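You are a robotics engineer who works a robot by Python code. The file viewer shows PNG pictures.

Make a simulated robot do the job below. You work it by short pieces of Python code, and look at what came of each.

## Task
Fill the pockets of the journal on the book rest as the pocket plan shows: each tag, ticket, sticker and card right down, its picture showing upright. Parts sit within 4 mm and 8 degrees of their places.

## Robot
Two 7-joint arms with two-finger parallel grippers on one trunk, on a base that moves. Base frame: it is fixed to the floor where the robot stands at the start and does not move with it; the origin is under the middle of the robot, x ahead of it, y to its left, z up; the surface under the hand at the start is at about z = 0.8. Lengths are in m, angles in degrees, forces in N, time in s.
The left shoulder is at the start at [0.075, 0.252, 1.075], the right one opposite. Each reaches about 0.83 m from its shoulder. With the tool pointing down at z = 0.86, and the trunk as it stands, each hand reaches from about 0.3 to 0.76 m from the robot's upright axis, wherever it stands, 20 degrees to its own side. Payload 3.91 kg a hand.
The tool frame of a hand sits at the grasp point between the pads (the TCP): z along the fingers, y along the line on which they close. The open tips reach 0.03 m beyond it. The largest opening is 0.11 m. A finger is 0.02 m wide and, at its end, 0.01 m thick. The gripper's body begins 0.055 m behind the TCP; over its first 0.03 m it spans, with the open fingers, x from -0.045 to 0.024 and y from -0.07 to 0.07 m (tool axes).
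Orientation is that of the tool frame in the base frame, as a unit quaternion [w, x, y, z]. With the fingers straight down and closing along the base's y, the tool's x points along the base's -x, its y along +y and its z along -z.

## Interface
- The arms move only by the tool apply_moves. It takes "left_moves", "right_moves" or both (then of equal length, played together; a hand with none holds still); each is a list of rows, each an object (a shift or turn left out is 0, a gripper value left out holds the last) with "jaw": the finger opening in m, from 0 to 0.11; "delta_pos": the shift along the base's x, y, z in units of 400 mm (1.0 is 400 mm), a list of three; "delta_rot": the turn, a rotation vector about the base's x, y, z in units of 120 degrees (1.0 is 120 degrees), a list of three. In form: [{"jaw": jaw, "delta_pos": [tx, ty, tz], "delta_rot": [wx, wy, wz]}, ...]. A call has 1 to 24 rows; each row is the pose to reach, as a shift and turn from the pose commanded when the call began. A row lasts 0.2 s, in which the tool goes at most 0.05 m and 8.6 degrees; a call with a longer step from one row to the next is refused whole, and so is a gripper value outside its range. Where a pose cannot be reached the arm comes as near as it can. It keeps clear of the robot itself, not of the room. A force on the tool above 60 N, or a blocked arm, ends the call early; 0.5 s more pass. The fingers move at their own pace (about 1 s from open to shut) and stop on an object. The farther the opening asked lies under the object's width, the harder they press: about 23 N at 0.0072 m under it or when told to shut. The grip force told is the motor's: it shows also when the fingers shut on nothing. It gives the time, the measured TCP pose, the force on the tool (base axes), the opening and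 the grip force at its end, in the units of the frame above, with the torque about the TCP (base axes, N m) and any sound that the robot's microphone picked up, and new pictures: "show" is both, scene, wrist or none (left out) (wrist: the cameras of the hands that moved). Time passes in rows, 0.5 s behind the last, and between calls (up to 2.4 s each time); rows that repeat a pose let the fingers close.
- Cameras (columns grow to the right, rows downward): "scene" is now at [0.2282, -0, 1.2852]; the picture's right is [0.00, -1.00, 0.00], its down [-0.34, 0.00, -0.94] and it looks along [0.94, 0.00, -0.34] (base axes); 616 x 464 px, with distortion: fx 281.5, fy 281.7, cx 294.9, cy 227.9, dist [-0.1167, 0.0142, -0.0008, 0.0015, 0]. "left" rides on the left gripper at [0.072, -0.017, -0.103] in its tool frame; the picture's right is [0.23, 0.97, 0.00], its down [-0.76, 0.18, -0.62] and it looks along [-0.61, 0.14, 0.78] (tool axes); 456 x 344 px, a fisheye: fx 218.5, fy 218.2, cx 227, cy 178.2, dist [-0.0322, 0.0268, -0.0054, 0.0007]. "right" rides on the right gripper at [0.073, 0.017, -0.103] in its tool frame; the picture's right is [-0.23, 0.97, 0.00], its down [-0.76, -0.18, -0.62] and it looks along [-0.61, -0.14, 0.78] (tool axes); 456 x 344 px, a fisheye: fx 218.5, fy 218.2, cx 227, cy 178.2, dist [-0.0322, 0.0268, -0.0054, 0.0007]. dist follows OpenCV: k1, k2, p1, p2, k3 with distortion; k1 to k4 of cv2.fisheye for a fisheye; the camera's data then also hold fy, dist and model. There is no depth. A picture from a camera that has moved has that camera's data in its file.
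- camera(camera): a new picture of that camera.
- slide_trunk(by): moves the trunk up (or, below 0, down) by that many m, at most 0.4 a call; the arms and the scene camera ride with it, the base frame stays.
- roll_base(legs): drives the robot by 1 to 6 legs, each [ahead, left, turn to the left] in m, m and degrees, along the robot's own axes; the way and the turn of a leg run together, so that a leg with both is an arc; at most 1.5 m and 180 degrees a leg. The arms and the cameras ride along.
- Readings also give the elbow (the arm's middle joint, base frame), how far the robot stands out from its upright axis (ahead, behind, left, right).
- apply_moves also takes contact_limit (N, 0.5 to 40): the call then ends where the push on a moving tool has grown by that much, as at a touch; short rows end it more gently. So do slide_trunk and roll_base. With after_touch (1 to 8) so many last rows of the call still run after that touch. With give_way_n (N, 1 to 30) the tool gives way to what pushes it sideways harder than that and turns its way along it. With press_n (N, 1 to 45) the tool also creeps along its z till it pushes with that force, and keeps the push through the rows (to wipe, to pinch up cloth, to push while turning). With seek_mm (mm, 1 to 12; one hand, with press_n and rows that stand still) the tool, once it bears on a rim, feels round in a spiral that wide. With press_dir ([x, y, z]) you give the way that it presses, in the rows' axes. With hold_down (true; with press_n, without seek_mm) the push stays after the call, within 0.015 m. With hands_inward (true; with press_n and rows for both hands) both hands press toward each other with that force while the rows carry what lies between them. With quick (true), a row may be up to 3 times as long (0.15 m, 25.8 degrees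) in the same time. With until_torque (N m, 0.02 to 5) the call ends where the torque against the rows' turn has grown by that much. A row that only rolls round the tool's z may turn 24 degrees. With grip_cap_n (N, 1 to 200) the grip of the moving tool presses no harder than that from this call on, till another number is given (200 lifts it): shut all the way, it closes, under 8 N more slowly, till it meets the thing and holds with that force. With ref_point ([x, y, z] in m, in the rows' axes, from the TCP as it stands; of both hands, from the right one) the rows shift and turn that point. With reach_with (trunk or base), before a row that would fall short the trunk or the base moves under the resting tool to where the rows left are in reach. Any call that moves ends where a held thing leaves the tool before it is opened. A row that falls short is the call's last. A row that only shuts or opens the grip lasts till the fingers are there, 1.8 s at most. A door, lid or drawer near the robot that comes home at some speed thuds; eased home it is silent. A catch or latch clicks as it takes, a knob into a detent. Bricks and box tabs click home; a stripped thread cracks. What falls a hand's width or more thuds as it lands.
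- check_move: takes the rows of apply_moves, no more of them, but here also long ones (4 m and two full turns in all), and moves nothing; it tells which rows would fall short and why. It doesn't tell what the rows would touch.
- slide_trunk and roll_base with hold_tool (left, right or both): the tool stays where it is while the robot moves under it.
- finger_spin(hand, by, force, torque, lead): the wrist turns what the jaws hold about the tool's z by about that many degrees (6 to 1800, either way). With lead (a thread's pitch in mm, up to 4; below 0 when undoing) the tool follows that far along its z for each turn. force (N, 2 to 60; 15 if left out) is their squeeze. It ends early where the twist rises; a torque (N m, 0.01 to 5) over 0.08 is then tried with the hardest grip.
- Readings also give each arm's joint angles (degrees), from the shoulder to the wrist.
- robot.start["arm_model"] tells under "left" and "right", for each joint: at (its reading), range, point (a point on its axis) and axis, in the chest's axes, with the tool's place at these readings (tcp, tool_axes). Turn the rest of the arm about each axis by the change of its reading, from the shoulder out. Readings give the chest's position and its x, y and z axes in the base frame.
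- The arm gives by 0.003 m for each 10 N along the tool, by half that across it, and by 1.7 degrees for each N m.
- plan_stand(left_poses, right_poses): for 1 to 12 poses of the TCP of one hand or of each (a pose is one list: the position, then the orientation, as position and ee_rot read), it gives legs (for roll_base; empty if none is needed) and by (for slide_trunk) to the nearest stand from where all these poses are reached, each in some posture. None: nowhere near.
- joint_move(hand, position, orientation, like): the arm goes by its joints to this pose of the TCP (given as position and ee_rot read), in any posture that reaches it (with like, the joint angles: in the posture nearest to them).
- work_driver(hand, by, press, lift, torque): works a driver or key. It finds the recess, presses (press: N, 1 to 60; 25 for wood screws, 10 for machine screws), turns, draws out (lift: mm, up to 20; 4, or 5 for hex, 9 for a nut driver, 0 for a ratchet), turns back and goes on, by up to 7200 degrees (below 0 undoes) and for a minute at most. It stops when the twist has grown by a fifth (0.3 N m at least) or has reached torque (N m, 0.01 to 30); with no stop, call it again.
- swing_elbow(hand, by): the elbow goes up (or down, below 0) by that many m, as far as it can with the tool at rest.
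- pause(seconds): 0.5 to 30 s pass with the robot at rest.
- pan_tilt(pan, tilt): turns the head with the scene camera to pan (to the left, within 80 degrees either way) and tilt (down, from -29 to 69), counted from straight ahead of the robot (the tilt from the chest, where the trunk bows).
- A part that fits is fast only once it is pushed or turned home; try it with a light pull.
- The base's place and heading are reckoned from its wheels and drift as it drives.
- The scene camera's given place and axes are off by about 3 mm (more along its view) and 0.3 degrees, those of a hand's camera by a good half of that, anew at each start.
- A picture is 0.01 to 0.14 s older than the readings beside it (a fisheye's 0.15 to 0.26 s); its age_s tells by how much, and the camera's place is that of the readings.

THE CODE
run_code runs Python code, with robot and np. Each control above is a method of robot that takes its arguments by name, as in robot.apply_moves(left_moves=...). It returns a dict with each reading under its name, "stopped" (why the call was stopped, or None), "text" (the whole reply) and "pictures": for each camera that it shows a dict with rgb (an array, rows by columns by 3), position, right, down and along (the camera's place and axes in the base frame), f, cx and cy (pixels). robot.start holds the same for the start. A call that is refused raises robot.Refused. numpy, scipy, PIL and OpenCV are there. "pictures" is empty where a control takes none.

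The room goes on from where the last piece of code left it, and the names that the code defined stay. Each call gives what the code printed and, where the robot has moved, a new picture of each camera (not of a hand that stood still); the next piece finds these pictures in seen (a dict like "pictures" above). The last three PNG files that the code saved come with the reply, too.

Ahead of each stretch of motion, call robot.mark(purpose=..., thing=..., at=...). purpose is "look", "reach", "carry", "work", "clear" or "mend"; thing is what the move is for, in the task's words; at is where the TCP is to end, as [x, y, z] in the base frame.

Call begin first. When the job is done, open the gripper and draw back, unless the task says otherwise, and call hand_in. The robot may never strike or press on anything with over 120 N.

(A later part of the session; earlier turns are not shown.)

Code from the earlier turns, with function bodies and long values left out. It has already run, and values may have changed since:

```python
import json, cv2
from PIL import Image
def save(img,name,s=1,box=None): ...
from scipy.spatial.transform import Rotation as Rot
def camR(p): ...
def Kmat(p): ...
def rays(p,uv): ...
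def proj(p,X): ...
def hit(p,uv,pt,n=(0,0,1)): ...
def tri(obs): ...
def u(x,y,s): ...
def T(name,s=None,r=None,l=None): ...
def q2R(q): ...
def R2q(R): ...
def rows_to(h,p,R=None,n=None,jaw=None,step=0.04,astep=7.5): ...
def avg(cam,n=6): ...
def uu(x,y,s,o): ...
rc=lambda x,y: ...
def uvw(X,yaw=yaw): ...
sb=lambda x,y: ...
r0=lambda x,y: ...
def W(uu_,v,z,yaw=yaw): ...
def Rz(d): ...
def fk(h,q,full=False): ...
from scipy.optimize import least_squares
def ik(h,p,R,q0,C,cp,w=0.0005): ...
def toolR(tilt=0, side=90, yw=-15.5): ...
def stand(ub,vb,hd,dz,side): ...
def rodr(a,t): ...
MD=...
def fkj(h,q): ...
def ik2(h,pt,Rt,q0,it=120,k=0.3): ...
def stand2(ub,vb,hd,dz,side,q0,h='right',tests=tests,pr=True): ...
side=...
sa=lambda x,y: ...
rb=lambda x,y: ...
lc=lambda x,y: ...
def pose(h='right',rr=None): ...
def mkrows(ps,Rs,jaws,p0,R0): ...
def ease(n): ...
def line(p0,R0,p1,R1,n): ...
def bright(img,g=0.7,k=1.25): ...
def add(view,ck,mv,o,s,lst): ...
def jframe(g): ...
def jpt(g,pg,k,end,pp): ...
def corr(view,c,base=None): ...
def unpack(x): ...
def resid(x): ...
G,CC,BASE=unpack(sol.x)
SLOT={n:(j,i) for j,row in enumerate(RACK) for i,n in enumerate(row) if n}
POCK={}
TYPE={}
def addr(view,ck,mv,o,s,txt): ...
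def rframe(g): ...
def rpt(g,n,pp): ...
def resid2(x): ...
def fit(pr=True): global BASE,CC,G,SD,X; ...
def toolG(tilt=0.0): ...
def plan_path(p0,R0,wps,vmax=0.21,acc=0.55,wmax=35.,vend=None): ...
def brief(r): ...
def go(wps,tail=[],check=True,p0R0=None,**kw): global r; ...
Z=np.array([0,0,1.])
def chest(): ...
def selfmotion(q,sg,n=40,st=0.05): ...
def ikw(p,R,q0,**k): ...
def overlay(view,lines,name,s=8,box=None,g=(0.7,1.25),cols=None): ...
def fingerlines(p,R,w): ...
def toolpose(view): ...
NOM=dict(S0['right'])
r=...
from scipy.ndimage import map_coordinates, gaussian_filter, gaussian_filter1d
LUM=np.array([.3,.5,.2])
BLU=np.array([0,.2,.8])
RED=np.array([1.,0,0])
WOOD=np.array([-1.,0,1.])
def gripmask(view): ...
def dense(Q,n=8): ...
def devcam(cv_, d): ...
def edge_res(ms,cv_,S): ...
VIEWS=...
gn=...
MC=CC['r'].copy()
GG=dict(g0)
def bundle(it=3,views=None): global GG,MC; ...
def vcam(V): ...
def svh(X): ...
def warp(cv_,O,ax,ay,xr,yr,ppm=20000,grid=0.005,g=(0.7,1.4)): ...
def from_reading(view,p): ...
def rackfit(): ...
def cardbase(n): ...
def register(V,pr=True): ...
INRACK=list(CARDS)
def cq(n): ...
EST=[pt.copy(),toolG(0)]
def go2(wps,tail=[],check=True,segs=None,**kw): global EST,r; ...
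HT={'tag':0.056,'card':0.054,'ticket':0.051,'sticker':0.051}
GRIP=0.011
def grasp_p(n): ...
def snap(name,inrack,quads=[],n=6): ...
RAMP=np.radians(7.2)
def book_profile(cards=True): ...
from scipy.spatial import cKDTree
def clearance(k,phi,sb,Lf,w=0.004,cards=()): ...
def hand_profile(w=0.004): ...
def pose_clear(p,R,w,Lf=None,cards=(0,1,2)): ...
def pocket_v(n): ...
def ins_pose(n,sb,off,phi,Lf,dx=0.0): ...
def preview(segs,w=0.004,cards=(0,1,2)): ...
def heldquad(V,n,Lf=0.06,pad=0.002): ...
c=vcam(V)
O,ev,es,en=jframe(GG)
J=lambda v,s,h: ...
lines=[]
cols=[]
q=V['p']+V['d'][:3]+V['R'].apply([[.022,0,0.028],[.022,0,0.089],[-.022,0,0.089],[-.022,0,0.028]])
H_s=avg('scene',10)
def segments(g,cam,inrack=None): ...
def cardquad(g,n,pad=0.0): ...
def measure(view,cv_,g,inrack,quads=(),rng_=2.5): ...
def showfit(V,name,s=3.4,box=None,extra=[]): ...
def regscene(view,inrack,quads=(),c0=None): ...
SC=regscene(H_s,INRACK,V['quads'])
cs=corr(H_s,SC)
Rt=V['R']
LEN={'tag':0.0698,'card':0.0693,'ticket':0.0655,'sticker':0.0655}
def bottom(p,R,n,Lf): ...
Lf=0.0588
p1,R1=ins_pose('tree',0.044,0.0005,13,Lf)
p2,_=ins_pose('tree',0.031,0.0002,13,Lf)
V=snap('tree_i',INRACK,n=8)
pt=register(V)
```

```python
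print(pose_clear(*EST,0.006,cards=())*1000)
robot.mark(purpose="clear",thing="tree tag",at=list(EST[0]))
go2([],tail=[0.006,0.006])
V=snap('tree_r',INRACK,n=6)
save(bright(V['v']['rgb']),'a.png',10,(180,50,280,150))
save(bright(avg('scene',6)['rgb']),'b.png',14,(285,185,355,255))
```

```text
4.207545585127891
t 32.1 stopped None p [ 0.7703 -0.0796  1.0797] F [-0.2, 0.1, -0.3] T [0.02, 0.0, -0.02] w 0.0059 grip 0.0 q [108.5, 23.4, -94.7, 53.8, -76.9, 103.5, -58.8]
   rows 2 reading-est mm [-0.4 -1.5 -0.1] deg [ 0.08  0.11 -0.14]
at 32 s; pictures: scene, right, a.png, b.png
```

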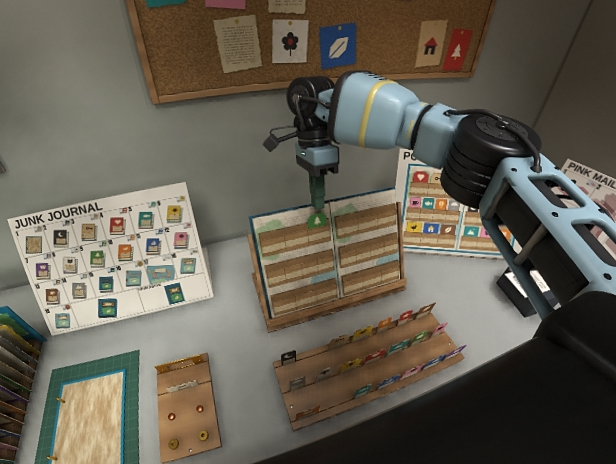

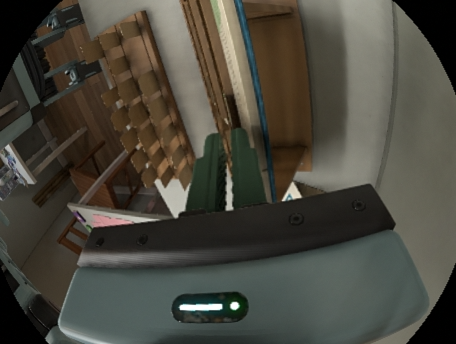

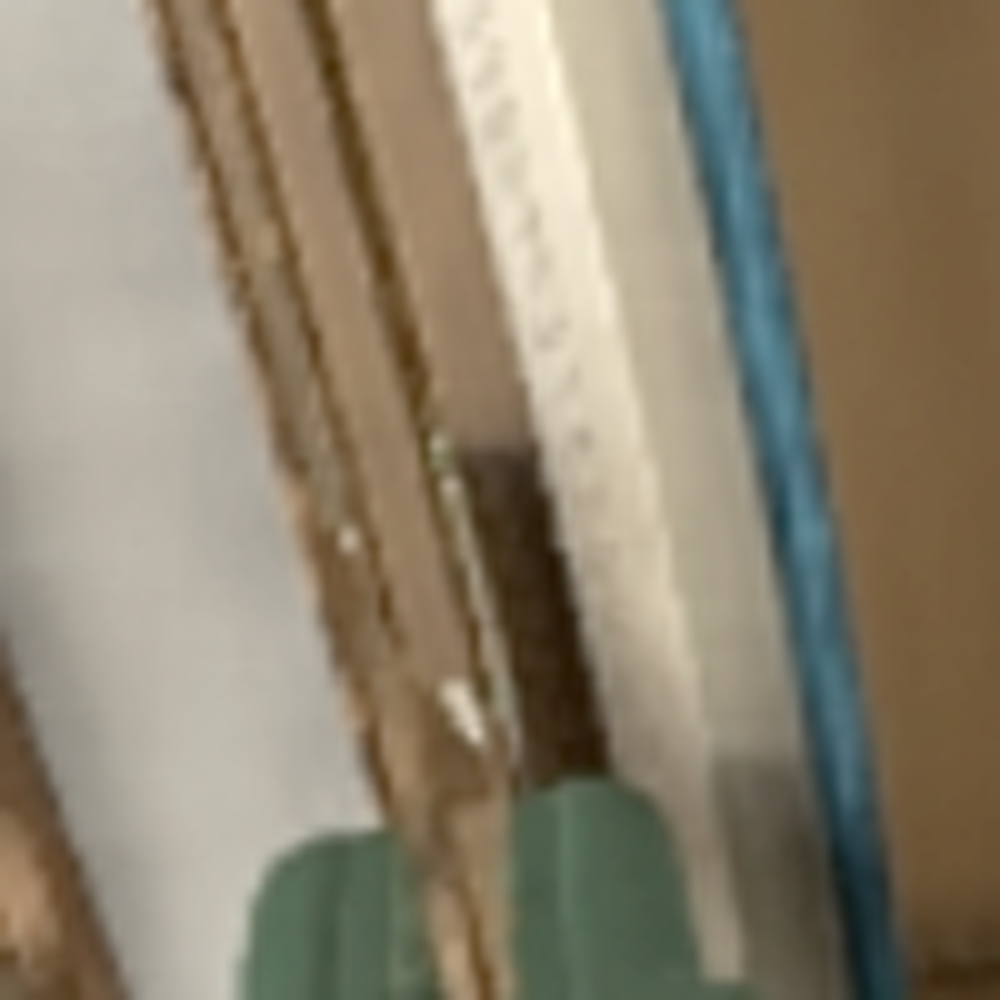

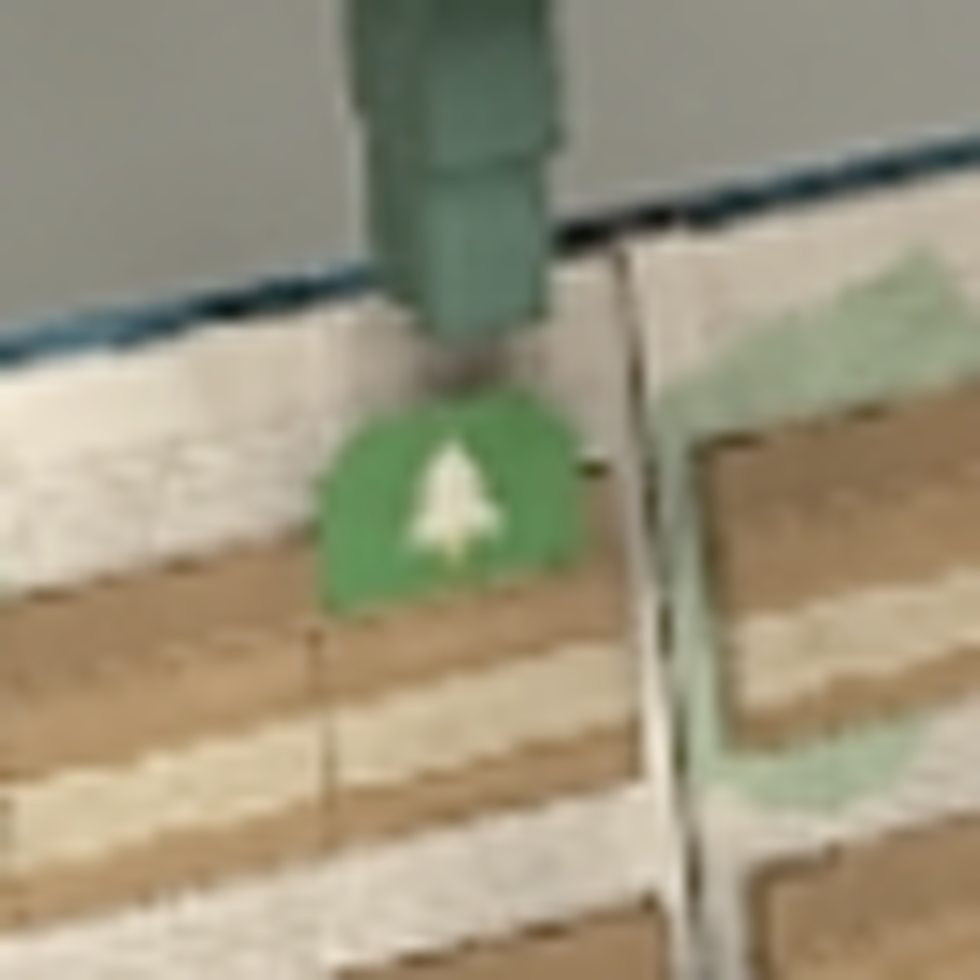

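```python
def pocket_frame(n):
    pg,k,f=POCK[n]; O,ev,es,en=jframe(GG); up=es*np.cos(RAMP)+en*np.sin(RAMP)
    return O+ev*pocket_v(n)+es*k*GG['pitch']+en*0.001,ev,up
def pocketquad(n,pad=0.003):
    P,ev,up=pocket_frame(n); w=GG['w_'+TYPE[n]]/2+pad
    return np.array([P+ev*w+up*.04,P-ev*w+up*.04,P-ev*w+up*(LEN[TYPE[n]]+pad),P+ev*w+up*(LEN[TYPE[n]]+pad)])
def show_pockets(cv_,ns,ppm=6000,g=(0.75,1.3)):
    out=[]
    for n in ns:
        P,ev,up=pocket_frame(n); im=warp(cv_,P,-ev,up,(-0.03,0.03),(-0.004,0.082),ppm,None,g); w=GG['w_'+TYPE[n]]/2; L=LEN[TYPE[n]]+0.0008
        f=lambda x,y:(int((x+0.03)*ppm),int((0.082-y)*ppm))
        cv2.polylines(im,[np.array([f(-w,0.04),f(-w,L),f(w,L),f(w,0.04)])],False,(255,0,255),1); cv2.putText(im,n,(4,im.shape[0]-6),0,0.6,(0,0,0),2); out.append(im)
    return np.hstack(out)
INPOCK=['tree']
s_=avg('scene',10); SC=regscene(s_,INRACK,[pocketquad('tree')],SC)
Image.fromarray(show_pockets(corr(s_,SC),['key','tree','boat'],8000)).save('a.png')
```

```text
scene 193 0.11 [ 3.9  0.2  8.  -3.2  7.4  3.8]
at 32 s; pictures: a.png
```

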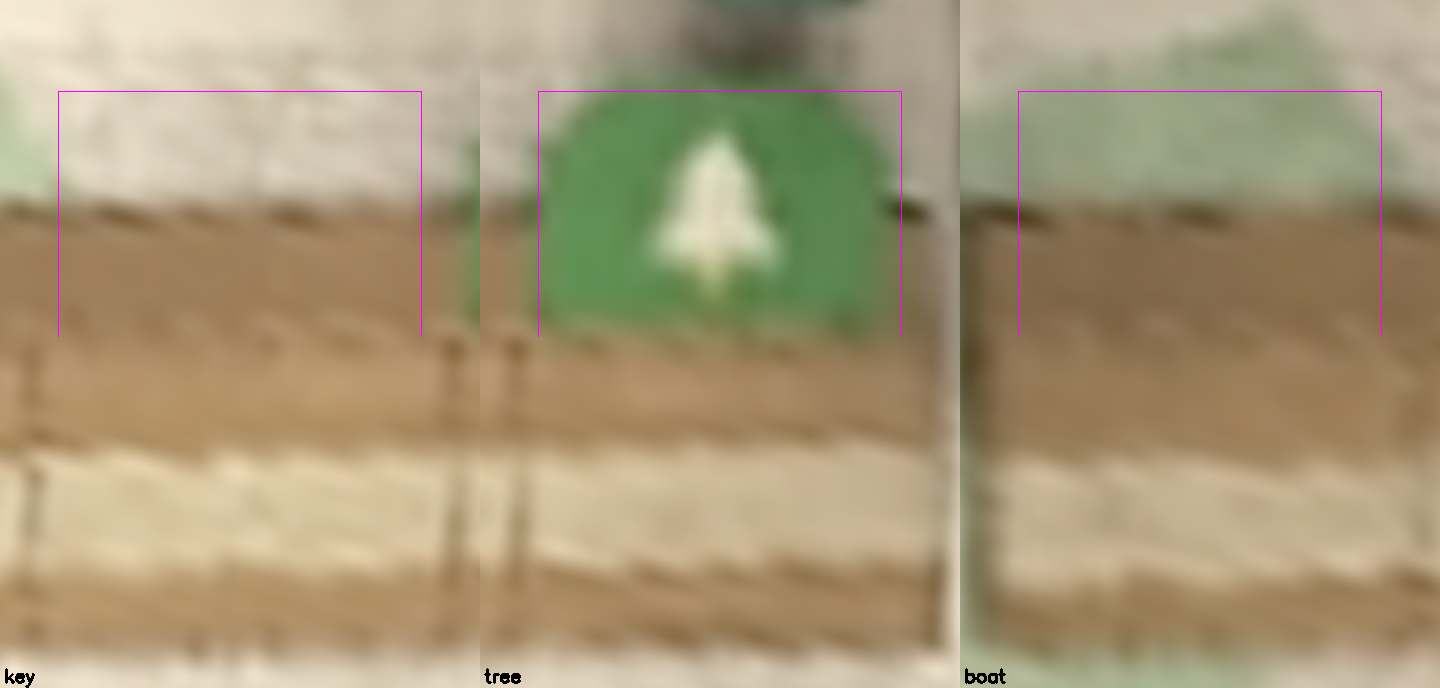

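```python
Vg=[v for v in VIEWS if v['name']=='tree_g'][0]; ZF=(Vg['p']+Vg['d'][:3])[2]-0.03-0.0588; print('slot floor',ZF,GG['rz'],'dx',(cardbase('tree')-Vg['p']-Vg['d'][:3])@rframe(GG)[2])
for k,phi in((0,25),(0,26),(1,17),(1,18),(2,13)):
    n={0:'house',1:'fish',2:'key'}[k]; lf=LEN[TYPE[n]]-GRIP
    print(k,phi,[round(pose_clear(*ins_pose(n,0.034,0,phi,lf),w,cards=[c for c in range(3) if c>k])*1000,1) for w in(0,0.006,0.008)])
PHI={2:13,1:18,0:25}; SB={2:0.031,1:0.034,0:0.0355}
HELD={}
def allquads(): return [pocketquad(n) for n in INPOCK]
def grasp_p(n): 
    p=cardbase(n).copy(); p[2]=ZF+LEN[TYPE[n]]-GRIP+0.03; return p
def rack_clear(segs,Lf,w,skip=()):
    """least distance between the held part (or the fingertips) and the parts still in the rack"""
    p,R=EST; pts=[np.concatenate([np.linspace(q[0]+Z*z,q[1]+Z*z,10) for z in np.linspace(0,HT[TYPE[n]],12)]) for n in INRACK if n not in skip for q in [cardquad(GG,n)]]
    if not pts: return 1
    T_=cKDTree(np.concatenate(pts)); best=1
    for wp,t in segs:
        if not wp: continue
        ps,Rs,_=plan_path(p,R,wp); ps=[p]+ps; Rs=[R]+Rs
        for i in range(1,len(ps)):
            for s in(.25,.5,.75,1):
                q=ps[i-1]*(1-s)+ps[i]*s+Rs[i].apply([[x,0,0.03+z] for x in np.linspace(-w/2,w/2,7) for z in np.linspace(0,Lf,10)]); best=min(best,T_.query(q)[0].min())
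        p,R=ps[-1],Rs[-1]
    return best
def fetch(n,lift=0.0):
    """draw back from the pocket, go to the part in the rack and pinch it"""
    O,ev,es,en=jframe(GG); g=grasp_p(n); up=-EST[1].apply([0,0,1]); Rg=toolG(0)
    wps=[]
    if lift: wps.append(dict(p=EST[0]+up*lift,R=EST[1],rad=0.005,rad2=0.01,v=0.05))
    wps+=[dict(p=EST[0]+up*(lift+0.004)+en*0.035,R=EST[1],rad=0.02,rad2=0.04,v=0.12),dict(p=g+Z*0.034,R=Rg,rad=0.045,rad2=0.015,jaw=0.018),dict(p=g,R=Rg,v=0.07,jaw=0.018)]
    segs=[(wps,[0.0,0.0])]; c=preview(segs,0.006,cards=(2,) if len(INPOCK)<7 else (1,2)); rc_=rack_clear(segs,0,0.02,[n]); print('  clear book',c[:4],c.min(),'rack',round(rc_*1000,1)); assert c.min()>1.5 and rc_>0.008
    robot.mark(purpose="reach",thing=n+' '+TYPE[n],at=[float(x) for x in g])
    go2(None,segs=segs); assert not r['stopped']
    V=snap(n+'_g',INRACK,allquads(),5); pt=register(V); VIEWS.append(V); EST[0]=pt.copy(); O_,a_,ev_=rframe(GG)
    HELD.update(n=n,Lf=pt[2]-0.03-ZF,dx=(cardbase(n)-pt)@ev_); print('  held',n,'Lf %.1f dx %.1f du %.1f'%(HELD['Lf']*1e3,HELD['dx']*1e3,(cardbase(n)-pt)@a_*1e3))
    return V
def cardline(p,R):
    w=GG['w_'+TYPE[HELD['n']]]/2; dx=HELD['dx']; L=0.03+HELD['Lf']
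    return p+R.apply([[dx+w,0,0.03],[dx+w,0,L],[dx-w,0,L],[dx-w,0,0.03]])
def panel(V,scene=True):
    pt=V['p']+V['d'][:3]; Rt=Rot.from_rotvec(V['d'][3:])*V['R']; n=HELD['n']; q=cardline(pt,Rt)
    a=showfit(V,None,7,(185,55,275,150),[q]); b=overlay(vcam(V),[],None,7,(185,55,275,150)); ims=[a,b]
    if scene:
        s_=corr(avg('scene',4),SC); c=proj(s_,q[1]/2+q[2]/2)[0].round().astype(int); ims.append(overlay(s_,[q[i:i+1] for i in range(4)],None,7,(c[0]-25,c[1]-55,c[0]+25,c[1]+40)))
    return np.hstack(ims)
def carry(n):
    O,ev,es,en=jframe(GG); k=POCK[n][1]; pp,Rp=ins_pose(n,0.049,0.0035,PHI[k],HELD['Lf'],HELD['dx'])
    wps=[dict(p=EST[0]+Z*0.02,R=EST[1],v=0.07),dict(p=EST[0]+Z*0.098,R=EST[1],rad=0.045,rad2=0.04),dict(p=pp+en*0.03+es*0.008,R=Rp,rad=0.05,rad2=0.015),dict(p=pp,R=Rp,v=0.08)]
    segs=[(wps,[])]; c=preview(segs,0.001,cards=[c for c in range(3) if c>k]); rc_=rack_clear(segs,HELD['Lf'],GG['w_'+TYPE[n]],[n]); print('  clear book',c.min(),'rack',round(rc_*1000,1)); assert c.min()>4 and rc_>0.007
    robot.mark(purpose="carry",thing=n+' '+TYPE[n],at=[float(x) for x in ins_pose(n,SB[k],0.0002,PHI[k],HELD['Lf'],HELD['dx'])[0]])
    go2(None,segs=segs); assert not r['stopped']; INRACK.remove(n)
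    return look(n+'_p')
def look(name):
    n=HELD['n']; V=snap(name,INRACK,allquads(),6); V['quads'].append(heldquad(V,n,HELD['Lf'])); pt=register(V); VIEWS.append(V)
    Rt=Rot.from_rotvec(V['d'][3:])*V['R']; V['b']=bottom(pt+Rt.apply([HELD['dx'],0,0]),Rt,n,HELD['Lf']); print('  bottom s,dv,off',V['b'].round(1)); return V
def insert(n,V):
    k=POCK[n][1]; Rt=Rot.from_rotvec(V['d'][3:])*V['R']; tip=[0,0,0.03+HELD['Lf']]
    EST[0]=V['p']+V['d'][:3]+Rt.apply(tip)-V['R'].apply(tip)
    p1,R1=ins_pose(n,0.0435,0.0005,PHI[k],HELD['Lf'],HELD['dx']); p2,_=ins_pose(n,SB[k],0.0001,PHI[k],HELD['Lf'],HELD['dx'])
    go2([dict(p=p1,R=R1,rad=0.003,v=0.022),dict(p=p2,R=R1,v=0.022)],contact_limit=4)
    return look(n+'_i')
def release(n,w=0.006):
    robot.mark(purpose="clear",thing=n+' '+TYPE[n],at=[float(x) for x in EST[0]])
    go2([],tail=[w],check=False); INPOCK.append(n)
Vg=fetch('key'); Vp=carry('key')
Image.fromarray(panel(Vp)).save('a.png')
```

```text
slot floor 0.803345362302134 0.8178571181320738 dx 0.0009126345631719879
0 25 [np.float64(5.1), np.float64(5.1), np.float64(5.1)]
0 26 [np.float64(7.8), np.float64(7.8), np.float64(7.8)]
1 17 [np.float64(4.8), np.float64(2.3), np.float64(1.4)]
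1 18 [np.float64(5.9), np.float64(3.3), np.float64(2.3)]
2 13 [np.float64(7.4), np.float64(4.7), np.float64(4.0)]
  clear book [17.7 30.8 42.3 53.9] 17.7 rack 24.0
t 35.6 stopped None p [ 0.572  -0.0013  0.8914] F [1.0, 0.0, 0.4] T [-0.01, -0.07, -0.05] w 0.0001 grip 22.2 q [92.9, 48.5, -106.7, 120.4, -109.0, 72.8, -14.4]
   rows 14 reading-est mm [ 0.2 -0.6 -0.7] deg [0.11 0.23 0.18]
  reg key_g 139 med 0.21 d uvz [-0.6 -1.1  0.5] rot [-2.9 -0.7 -1. ] sd [0.1 0.2 0.1]
  held key Lf 59.3 dx 1.1 du 0.6
  clear book 20.8 rack 10.3
t 38.6 stopped None p [ 0.7896 -0.0302  1.0972] F [1.0, -0.5, -0.4] T [0.02, 0.05, 0.01] w 0.0001 grip 22.9 q [110.1, 16.0, -94.4, 48.7, -75.3, 104.9, -56.4]
   rows 13 reading-est mm [ 1.3 -0.  -1.6] deg [-0.04  0.12  0.2 ]
  reg key_p 109 med 0.1 d uvz [ 0.  -0.3 -0.3] rot [ 0.  -0.4  0.7] sd [0.2 0.5 0.6]
  bottom s,dv,off [48.7 -0.3  3.3]
at 39 s; pictures: scene, right, a.png
```

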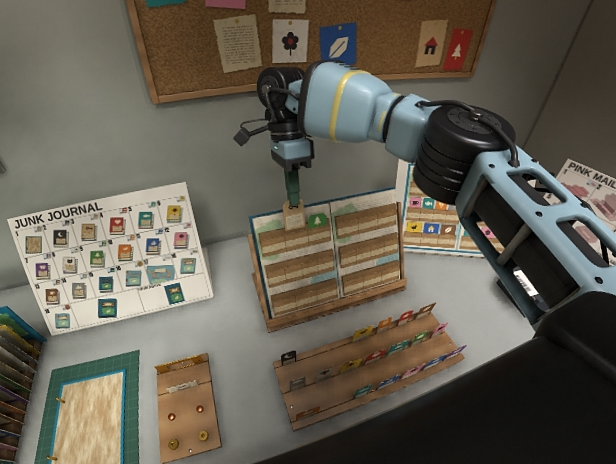

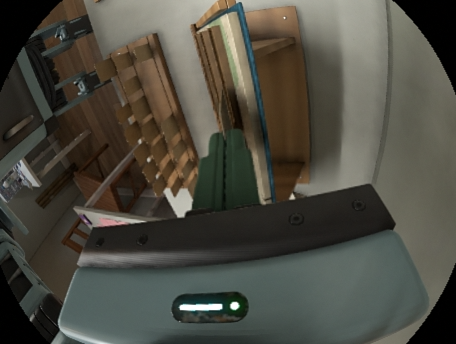

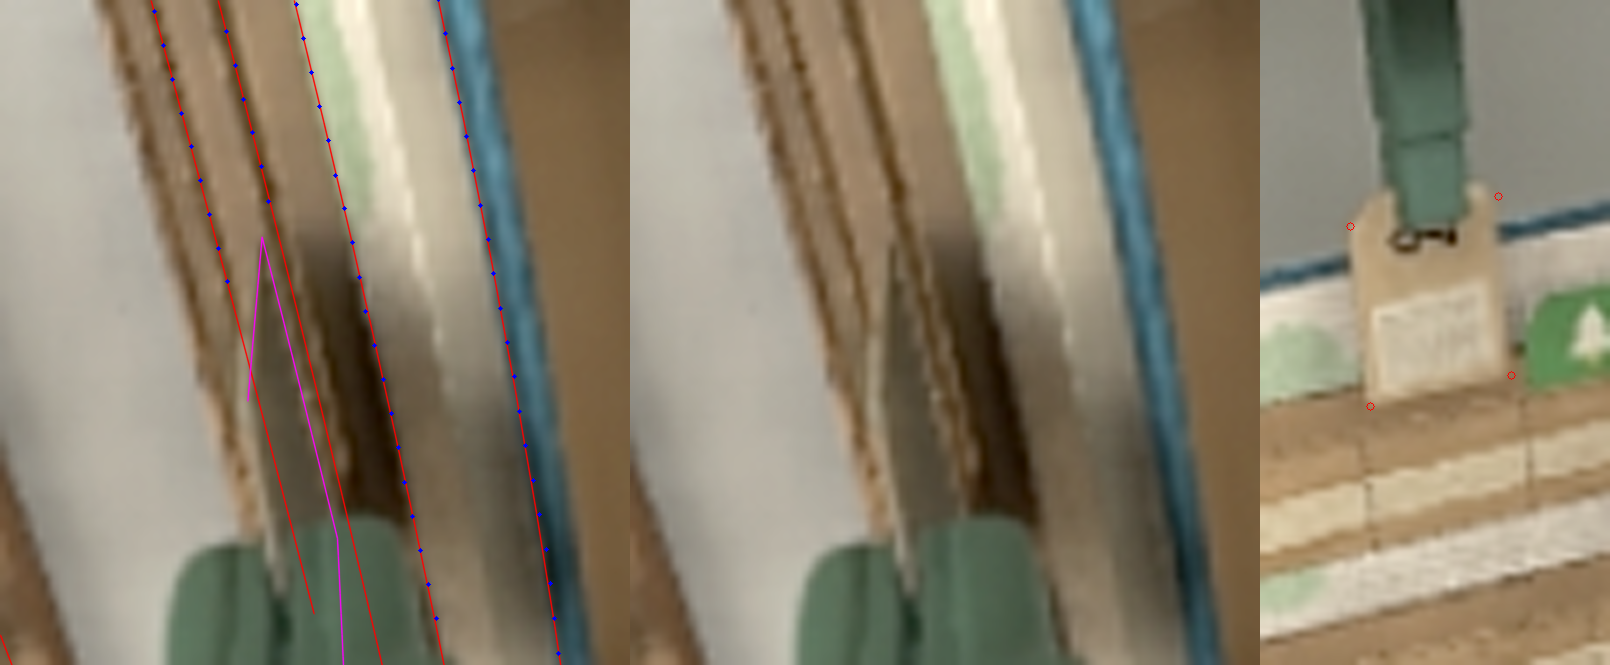

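```python
PAN=[]
def put(n,Vp):
    assert abs(Vp['b'][1])<3 and 0<Vp['b'][2]<7 and 45<Vp['b'][0]<53,Vp['b']
    Vi=insert(n,Vp); PAN.append(panel(Vi)); b=Vi['b']; k=POCK[n][1]
    assert not r['stopped'] and 'cut short' not in r and np.linalg.norm(r['right_contact_force'])<3.5 and -1.5<b[2]<1.5 and abs(b[0]-SB[k]*1000)<1.8 and abs(b[1])<2.2,'check'
    release(n)
def report(ns,name='c.png'):
    global SC
    s_=avg('scene',6); Image.fromarray(show_pockets(corr(s_,SC),ns,min(6000,int(1500/0.06/len(ns))))).save(name)
put('key',Vp); Image.fromarray(PAN[-1]).save('b.png')
Vg=fetch('heart'); report(['key','tree'])
Vp=carry('heart'); Image.fromarray(panel(Vp)).save('a.png')
```

```text
t 40.1 stopped None p [ 0.7848 -0.0287  1.0801] F [0.0, -0.6, 0.0] T [0.01, 0.02, 0.02] w 0.0001 grip 22.6 q [108.6, 17.4, -94.6, 51.9, -75.8, 102.9, -54.9]
   rows 5 reading-est mm [-0.2  0.5 -0.2] deg [-0.15  0.06  0.05]
  reg key_i 95 med 0.1 d uvz [-0.5  0.1 -0.7] rot [-0.2 -3.6 -0.2] sd [0.2 0.5 0.8]
  bottom s,dv,off [30.2  0.2  0. ]
t 40.7 stopped None p [ 0.7847 -0.0289  1.0801] F [-0.4, -0.1, 0.2] T [-0.01, 0.0, 0.05] w 0.0061 grip 0.1 q [108.6, 17.4, -94.6, 51.8, -75.8, 102.9, -55.0]
   rows 1 reading-est mm [-0.3  0.3 -0.2] deg [-0.15  0.06  0.05]
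  clear book [18.3 32.5 46.8 63.1] 18.3 rack 23.4
t 44.4 stopped None p [ 0.505  -0.0384  0.8923] F [0.5, 0.0, -0.4] T [0.0, -0.01, -0.03] w 0.0 grip 23.1 q [91.0, 62.2, -108.6, 131.3, -114.7, 72.2, -16.3]
   rows 15 reading-est mm [1.3 1.  0.2] deg [0.09 0.07 0.25]
  reg heart_g 105 med 0.2 d uvz [-0.  -0.6  0.4] rot [-2.4 -0.3  0.6] sd [0.1 0.2 0.2]
  held heart Lf 59.2 dx 0.6 du 0.0
  clear book 20.7 rack 9.8
t 47.7 stopped None p [0.8032 0.0224 1.0988] F [-0.3, 0.1, 0.4] T [-0.01, 0.0, 0.01] w 0.0 grip 23.1 q [109.4, 8.5, -94.3, 43.5, -74.4, 104.4, -54.2]
   rows 14 reading-est mm [0.5 2.  0.1] deg [0.23 0.17 0.33]
  reg heart_p 58 med 0.1 d uvz [-1.1 -0.1 -0.3] rot [ 0.  -0.6  0.3] sd [0.3 1.  0.7]
  bottom s,dv,off [48.2 -0.1  4.4]
at 48 s; pictures: scene, right, b.png, c.png, a.png
```

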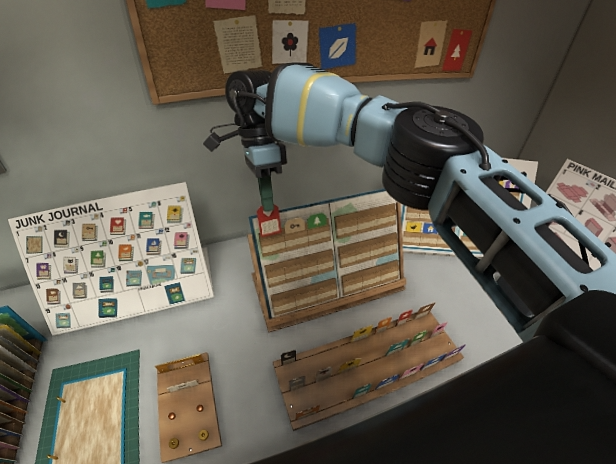

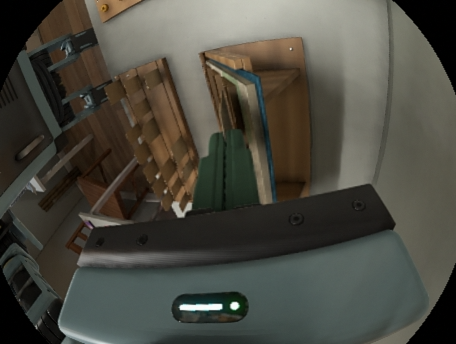

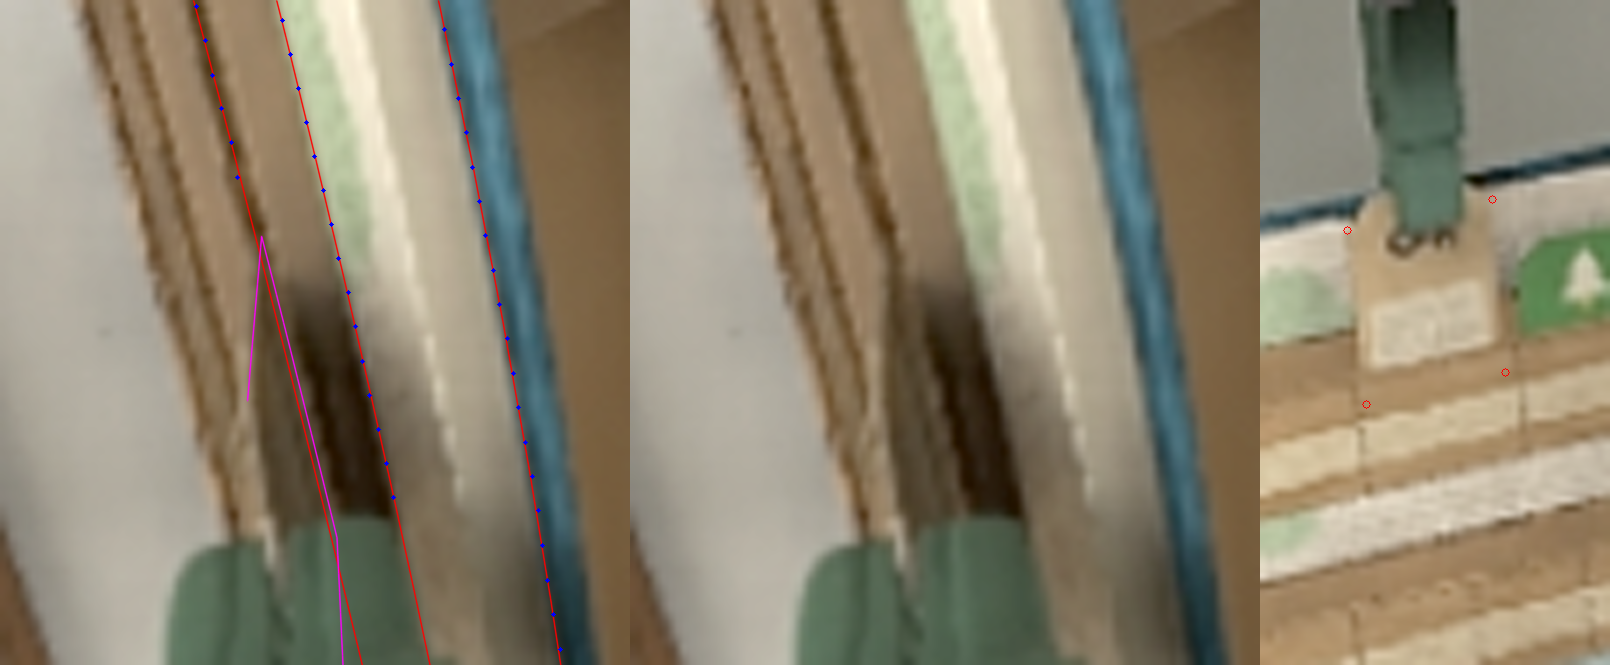

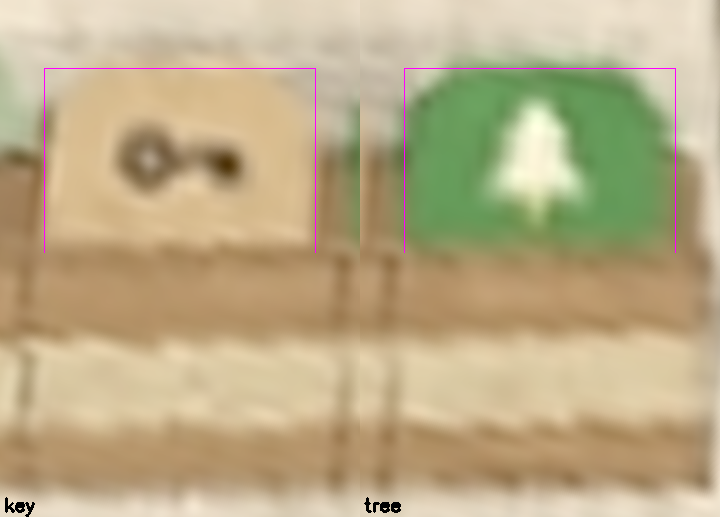

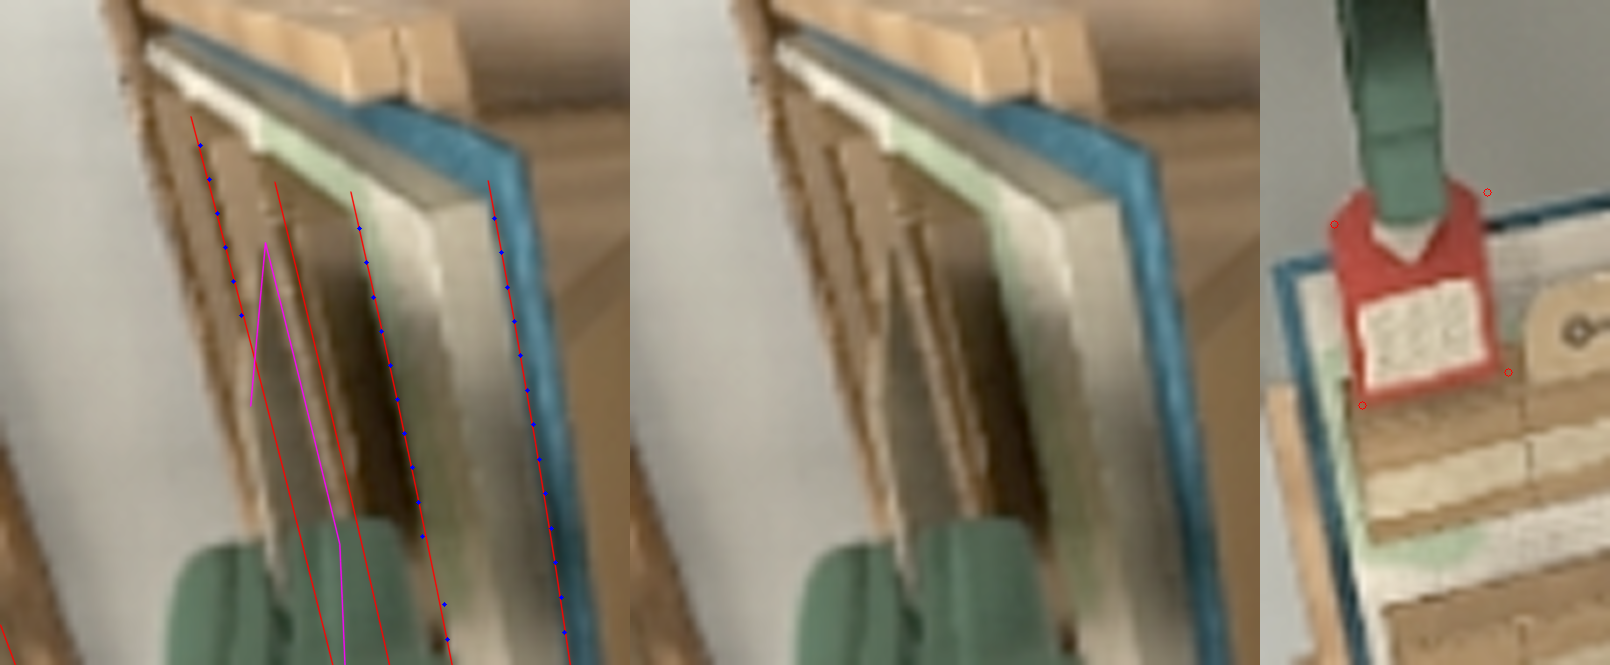

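```python
def regscene(view,inrack,quads=(),c0=None,pr=False):
    c=c0.copy(); S=segments(GG,view['position'])
    for rg_ in(2,1.2):
        ms=measure(view,corr(view,c),GG,inrack,quads,rg_)
        s=least_squares(lambda c:np.r_[edge_res(ms,corr(view,c),S)/0.4,(c-c0)[:3]/.001,(c-c0)[3:]/.0015],c,x_scale='jac',loss='cauchy',f_scale=1.0); c=s.x
    if pr: print('  scene',len(ms),(np.median(np.abs(s.fun[:-6]))*.4).round(2),(c*1000).round(1))
    return c
def handquads(p,R):
    B=lambda xs,ys,zs:cv2.convexHull(np.zeros((1,2),np.float32))
    return [p+R.apply([[.015,-.015,.03],[-.015,-.015,.03],[-.02,-.02,-.06],[.02,-.02,-.06]]),p+R.apply([[.025,-.056,-.055],[-.045,-.056,-.055],[-.045,.056,-.11],[.025,.056,-.11]])]
def scene_side(V):
    n=HELD['n']; pt=V['p']+V['d'][:3]; Rt=Rot.from_rotvec(V['d'][3:])*V['R']; s_=avg('scene',6)
    c=corr(s_,regscene(s_,INRACK,allquads()+[heldquad(V,n,HELD['Lf'])]+handquads(pt,Rt),SC,True)); V['sc']=c
    xs=np.arange(-0.03,0.03001,0.0001); zs=0.03+np.linspace(HELD['Lf']-0.026,HELD['Lf']-0.012,15); Xg,Zg=np.meshgrid(xs+HELD['dx'],zs)
    q=proj(c,pt+Rt.apply(np.c_[Xg.ravel(),0*Xg.ravel(),Zg.ravel()])); im=c['rgb'].astype(float)
    pr=np.stack([map_coordinates(im[...,ch],[q[:,1],q[:,0]],order=3).reshape(Xg.shape).mean(0) for ch in range(3)],1)
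    Gd=np.linalg.norm(gaussian_filter1d(pr,4,axis=0,order=1),axis=1); w=int(GG['w_'+TYPE[n]]/2*1e4); xi=np.arange(w-55,w+12); ds=np.arange(-35,36)
    sc_=np.array([(Gd[300+d+xi]*Gd[300+d-xi]).sum() for d in ds]); d=ds[sc_.argmax()]/10
    print('  scene: part is %.1f mm left of the estimate'%d,'score',sc_.max().round()); return d
def panel(V,scene=True):
    pt=V['p']+V['d'][:3]; Rt=Rot.from_rotvec(V['d'][3:])*V['R']; q=cardline(pt,Rt)
    ims=[showfit(V,None,5,(185,55,275,150),[q]),overlay(vcam(V),[],None,5,(185,55,275,150))]
    s_=V.get('sc') or corr(avg('scene',4),SC); c=proj(s_,q[1]/2+q[2]/2)[0].round().astype(int); ims.append(overlay(s_,[q[i:i+1] for i in range(4)],None,9.5,(c[0]-24,c[1]-34,c[0]+24,c[1]+16)))
    return np.hstack(ims)
d=scene_side(Vp); Image.fromarray(panel(Vp)).save('a.png')
```

```text
scene 193 0.1 [ 3.8  0.3  8.2 -3.   7.6  3.8]
  scene: part is 2.0 mm left of the estimate score 831.0
at 48 s; pictures: a.png
```

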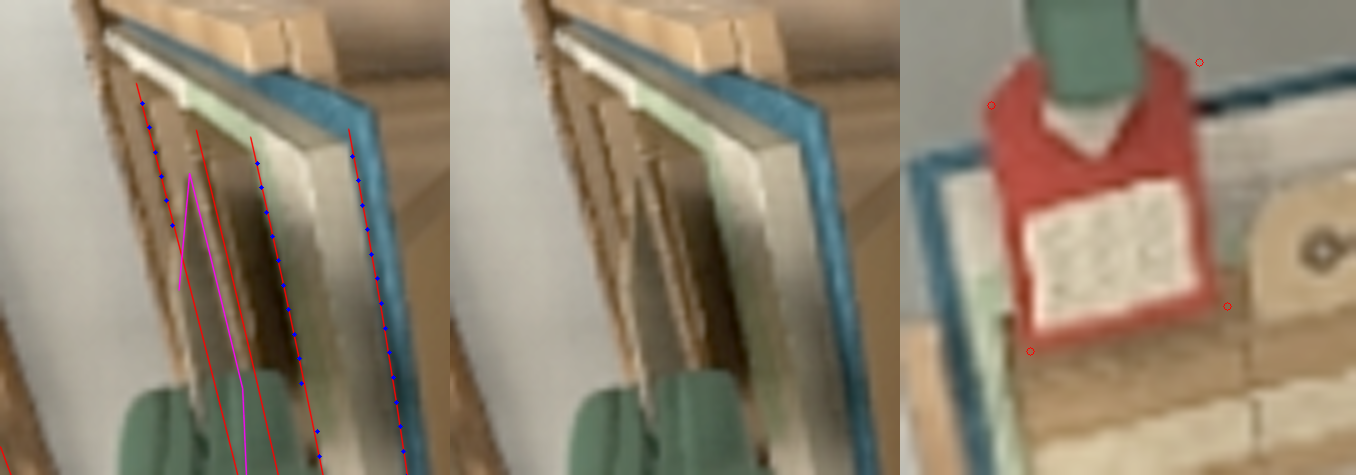

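```python
def look(name):
    n=HELD['n']; V=snap(name,INRACK,allquads(),6); V['quads'].append(heldquad(V,n,HELD['Lf'])); pt=register(V); VIEWS.append(V)
    V['ds']=scene_side(V); side(V,V['ds'] if abs(V['ds'])<2.6 else 0); return V
def side(V,d):
    V['d'][:3]+=jframe(GG)[1]*d/1000; Rt=Rot.from_rotvec(V['d'][3:])*V['R']
    V['b']=bottom(V['p']+V['d'][:3]+Rt.apply([HELD['dx'],0,0]),Rt,HELD['n'],HELD['Lf']); print('  bottom s,dv,off',V['b'].round(1))
side(Vp,2.0)
def step(cur,nxt,rep):
    global Vp,Vg
    put(cur,Vp); top_=PAN[-1]
    Vg=fetch(nxt,lift=0 if POCK[cur][1]==2 else 0.014); report(rep,'b.png')
    Vp=carry(nxt); Image.fromarray(np.vstack([top_,panel(Vp)])).save('a.png')
step('heart','boat',['heart','key','tree'])
```

```text
bottom s,dv,off [48.2  1.9  4.4]
t 49.1 stopped None p [0.8    0.0194 1.0798] F [-0.7, -1.0, 0.2] T [0.03, 0.07, 0.01] w 0.0 grip 22.9 q [107.9, 9.7, -94.7, 45.6, -75.0, 102.7, -53.6]
   rows 5 reading-est mm [ 0.7 -2.  -0.3] deg [0.21 0.17 0.17]
  reg heart_i 45 med 0.1 d uvz [ 0.7  0.  -1. ] rot [-0.1 -0.7 -0. ] sd [0.3 1.  0.8]
  scene 190 0.11 [ 3.9  0.3  8.2 -3.   7.7  3.8]
  scene: part is -1.6 mm left of the estimate score 549.0
  bottom s,dv,off [30.5 -1.6 -1. ]
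t 49.7 stopped None p [0.7999 0.0195 1.0796] F [-0.1, 0.4, -0.1] T [0.02, -0.01, 0.0] w 0.0061 grip 0.0 q [107.8, 9.7, -94.7, 45.6, -75.0, 102.7, -53.5]
   rows 1 reading-est mm [ 0.6 -1.9 -0.5] deg [0.21 0.17 0.17]
  clear book [17.4 32.5 46.2 64.9] 17.4 rack 24.0
t 53.8 stopped None p [ 0.4522 -0.0248  0.8924] F [-1.6, -0.2, -0.2] T [0.03, 0.08, -0.02] w 0.0002 grip 23.3 q [91.0, 65.9, -113.8, 140.7, -121.5, 72.7, -9.3]
   rows 17 reading-est mm [ 1.2 -0.6  0.3] deg [0.18 0.14 0.02]
  reg boat_g 78 med 0.11 d uvz [ 1.  -0.9  0.2] rot [-0.7 -0.7 -1.6] sd [0.1 0.4 0.2]
  held boat Lf 59.0 dx 0.9 du -1.0
  clear book 20.5 rack 10.5
right hand would fall short: row 3, 4 (row 3: joint 4 at its end (1 is at the shoulder); short by 0.02 m and 0.0 degrees; another posture of the arm reaches the last pose; with reach_with the robot looks for a place from which the rows are in reach)
Traceback (most recent call last):
  File "code45", line 14, in <module>
    step('heart','boat',['heart','key','tree'])
    ~~~~^^^^^^^^^^^^^^^^^^^^^^^^^^^^^^^^^^^^^^^
  File "code45", line 13, in step
    Vp=carry(nxt); Image.fromarray(np.vstack([top_,panel(Vp)])).save('a.png')
  File "code42", line 50, in carry
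    go2(None,segs=segs); assert not r['stopped']; INRACK.remove(n)
    ~~~^^^^^^^^^^^^^^^^
  File "code34", line 16, in go2
    if 'every row is in reach' not in t: print(t); raise RuntimeError('reach')
                                                   ^^^^^^^^^^^^^^^^^^^^^^^^^^^
RuntimeError: reach
at 54 s; pictures: scene, right, b.png
```

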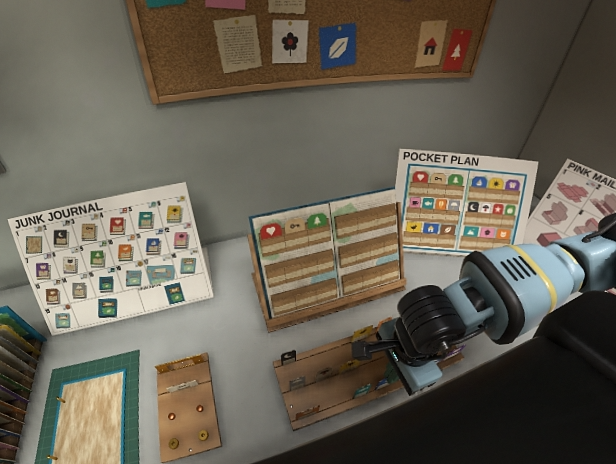

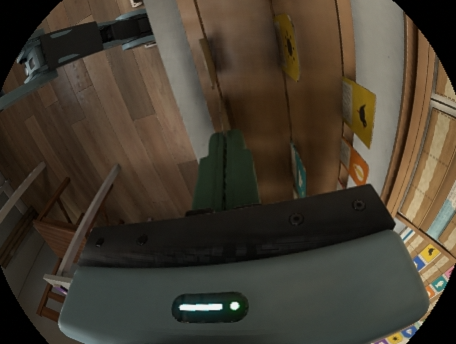

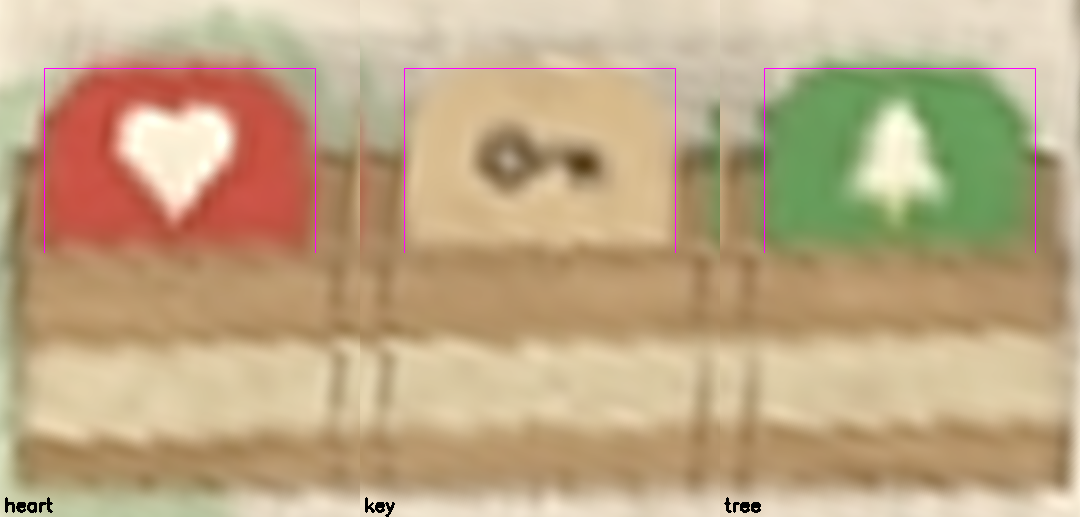

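```python
def reach_ok(segs):
    p0,R0=EST; p,R=p0,R0; PS,RS_=[],[]
    for w,t in segs:
        ps,Rs,js=plan_path(p,R,w); PS+=ps; RS_+=Rs; p,R=ps[-1],Rs[-1]
    return 'every row is in reach' in robot.check_move(right_moves=mkrows(PS,RS_,[None]*len(PS),p0,R0))['text']
def j4max(segs):
    Cb,cpb=chest(); sh=Cb@MD['right']['pt'][1]+cpb; p,R=EST; d=[]
    for w,t in segs:
        ps,Rs,js=plan_path(p,R,w); d+=[np.linalg.norm(a+b.apply([0,0,-0.19])-sh) for a,b in zip(ps,Rs)]; p,R=ps[-1],Rs[-1]
    return min(d)
def carry(n):
    O,ev,es,en=jframe(GG); O_,a_,ev_=rframe(GG); k=POCK[n][1]; pp,Rp=ins_pose(n,0.049,0.0035,PHI[k],HELD['Lf'],HELD['dx']); tl=GG['lean']-PHI[k]
    for du,t_ in ([(0.015,0.25),(0,0)] if SLOT[n][0]<2 else [(0.04,0.7),(0.055,0.7),(0.035,1),(0.025,1),(0.07,0.7)]):
        wps=[dict(p=EST[0]+Z*0.024,R=EST[1],v=0.07,rad=0.006,rad2=0.012),dict(p=EST[0]+Z*0.098+a_*du,R=toolG(min(10,tl*t_)),rad=0.045,rad2=0.04),dict(p=pp+en*0.03+es*0.008,R=Rp,rad=0.05,rad2=0.015),dict(p=pp,R=Rp,v=0.08)]
        segs=[(wps,[])]; c=preview(segs,0.001,cards=[c for c in range(3) if c>k]); rc_=rack_clear(segs,HELD['Lf'],GG['w_'+TYPE[n]],[n]); ok=c.min()>4 and rc_>0.007 and reach_ok(segs)
        print('  lift',du,t_,'clear book',c.min(),'rack',round(rc_*1000,1),'wrist-shoulder',j4max(segs).round(3),ok)
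        if ok: break
    assert ok
    robot.mark(purpose="carry",thing=n+' '+TYPE[n],at=[float(x) for x in ins_pose(n,SB[k],0.0002,PHI[k],HELD['Lf'],HELD['dx'])[0]])
    go2(None,segs=segs); assert not r['stopped']; INRACK.remove(n)
    return look(n+'_p')
def insert(n,V):
    k=POCK[n][1]; Rt=Rot.from_rotvec(V['d'][3:])*V['R']; tip=[0,0,0.03+HELD['Lf']]
    dev=V['p']+V['d'][:3]+Rt.apply(tip)-V['R'].apply(tip)-EST[0]; EST[0]=EST[0]+0.5*dev
    p1,R1=ins_pose(n,0.0435,0.0006,PHI[k],HELD['Lf'],HELD['dx']); p2,_=ins_pose(n,SB[k],0.0002,PHI[k],HELD['Lf'],HELD['dx'])
    go2([dict(p=p1,R=R1,rad=0.003,v=0.022),dict(p=p2,R=R1,v=0.022)],contact_limit=4)
    return look(n+'_i')
_fetch=fetch
def fetch(n,lift=0.0):
    V=_fetch(n,lift); EST[0]=V['p']+0.5*V['d'][:3]; return V
EST[0]=VIEWS[-1]['p']+0.5*VIEWS[-1]['d'][:3]; print(VIEWS[-1]['name'],HELD)
Vp=carry('boat'); Image.fromarray(np.vstack([PAN[-1],panel(Vp)])).save('a.png')
```

```text
boat_g {'n': 'boat', 'Lf': np.float64(0.058959259346574755), 'dx': np.float64(0.0008665365741969997)}
  lift 0.04 0.7 clear book 20.5 rack 10.9 wrist-shoulder 0.261 True
t 57.3 stopped None p [ 0.7563 -0.1495  1.0992] F [0.1, -0.1, 0.8] T [0.01, 0.02, 0.01] w 0.0002 grip 23.1 q [110.9, 28.3, -96.7, 49.9, -77.3, 105.7, -67.8]
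   rows 15 reading-est mm [ 1.9 -1.   0.7] deg [ 0.24 -0.08 -0.01]
  reg boat_p 100 med 0.09 d uvz [ 1.3 -0.5 -0.8] rot [-0.6 -0.5 -0.2] sd [0.3 0.9 0.7]
  scene 193 0.1 [ 3.9  0.2  8.5 -3.2  7.4  3.6]
  scene: part is 0.7 mm left of the estimate score 420.0
  bottom s,dv,off [49.   0.2  1.9]
at 57 s; pictures: scene, right, a.png
```

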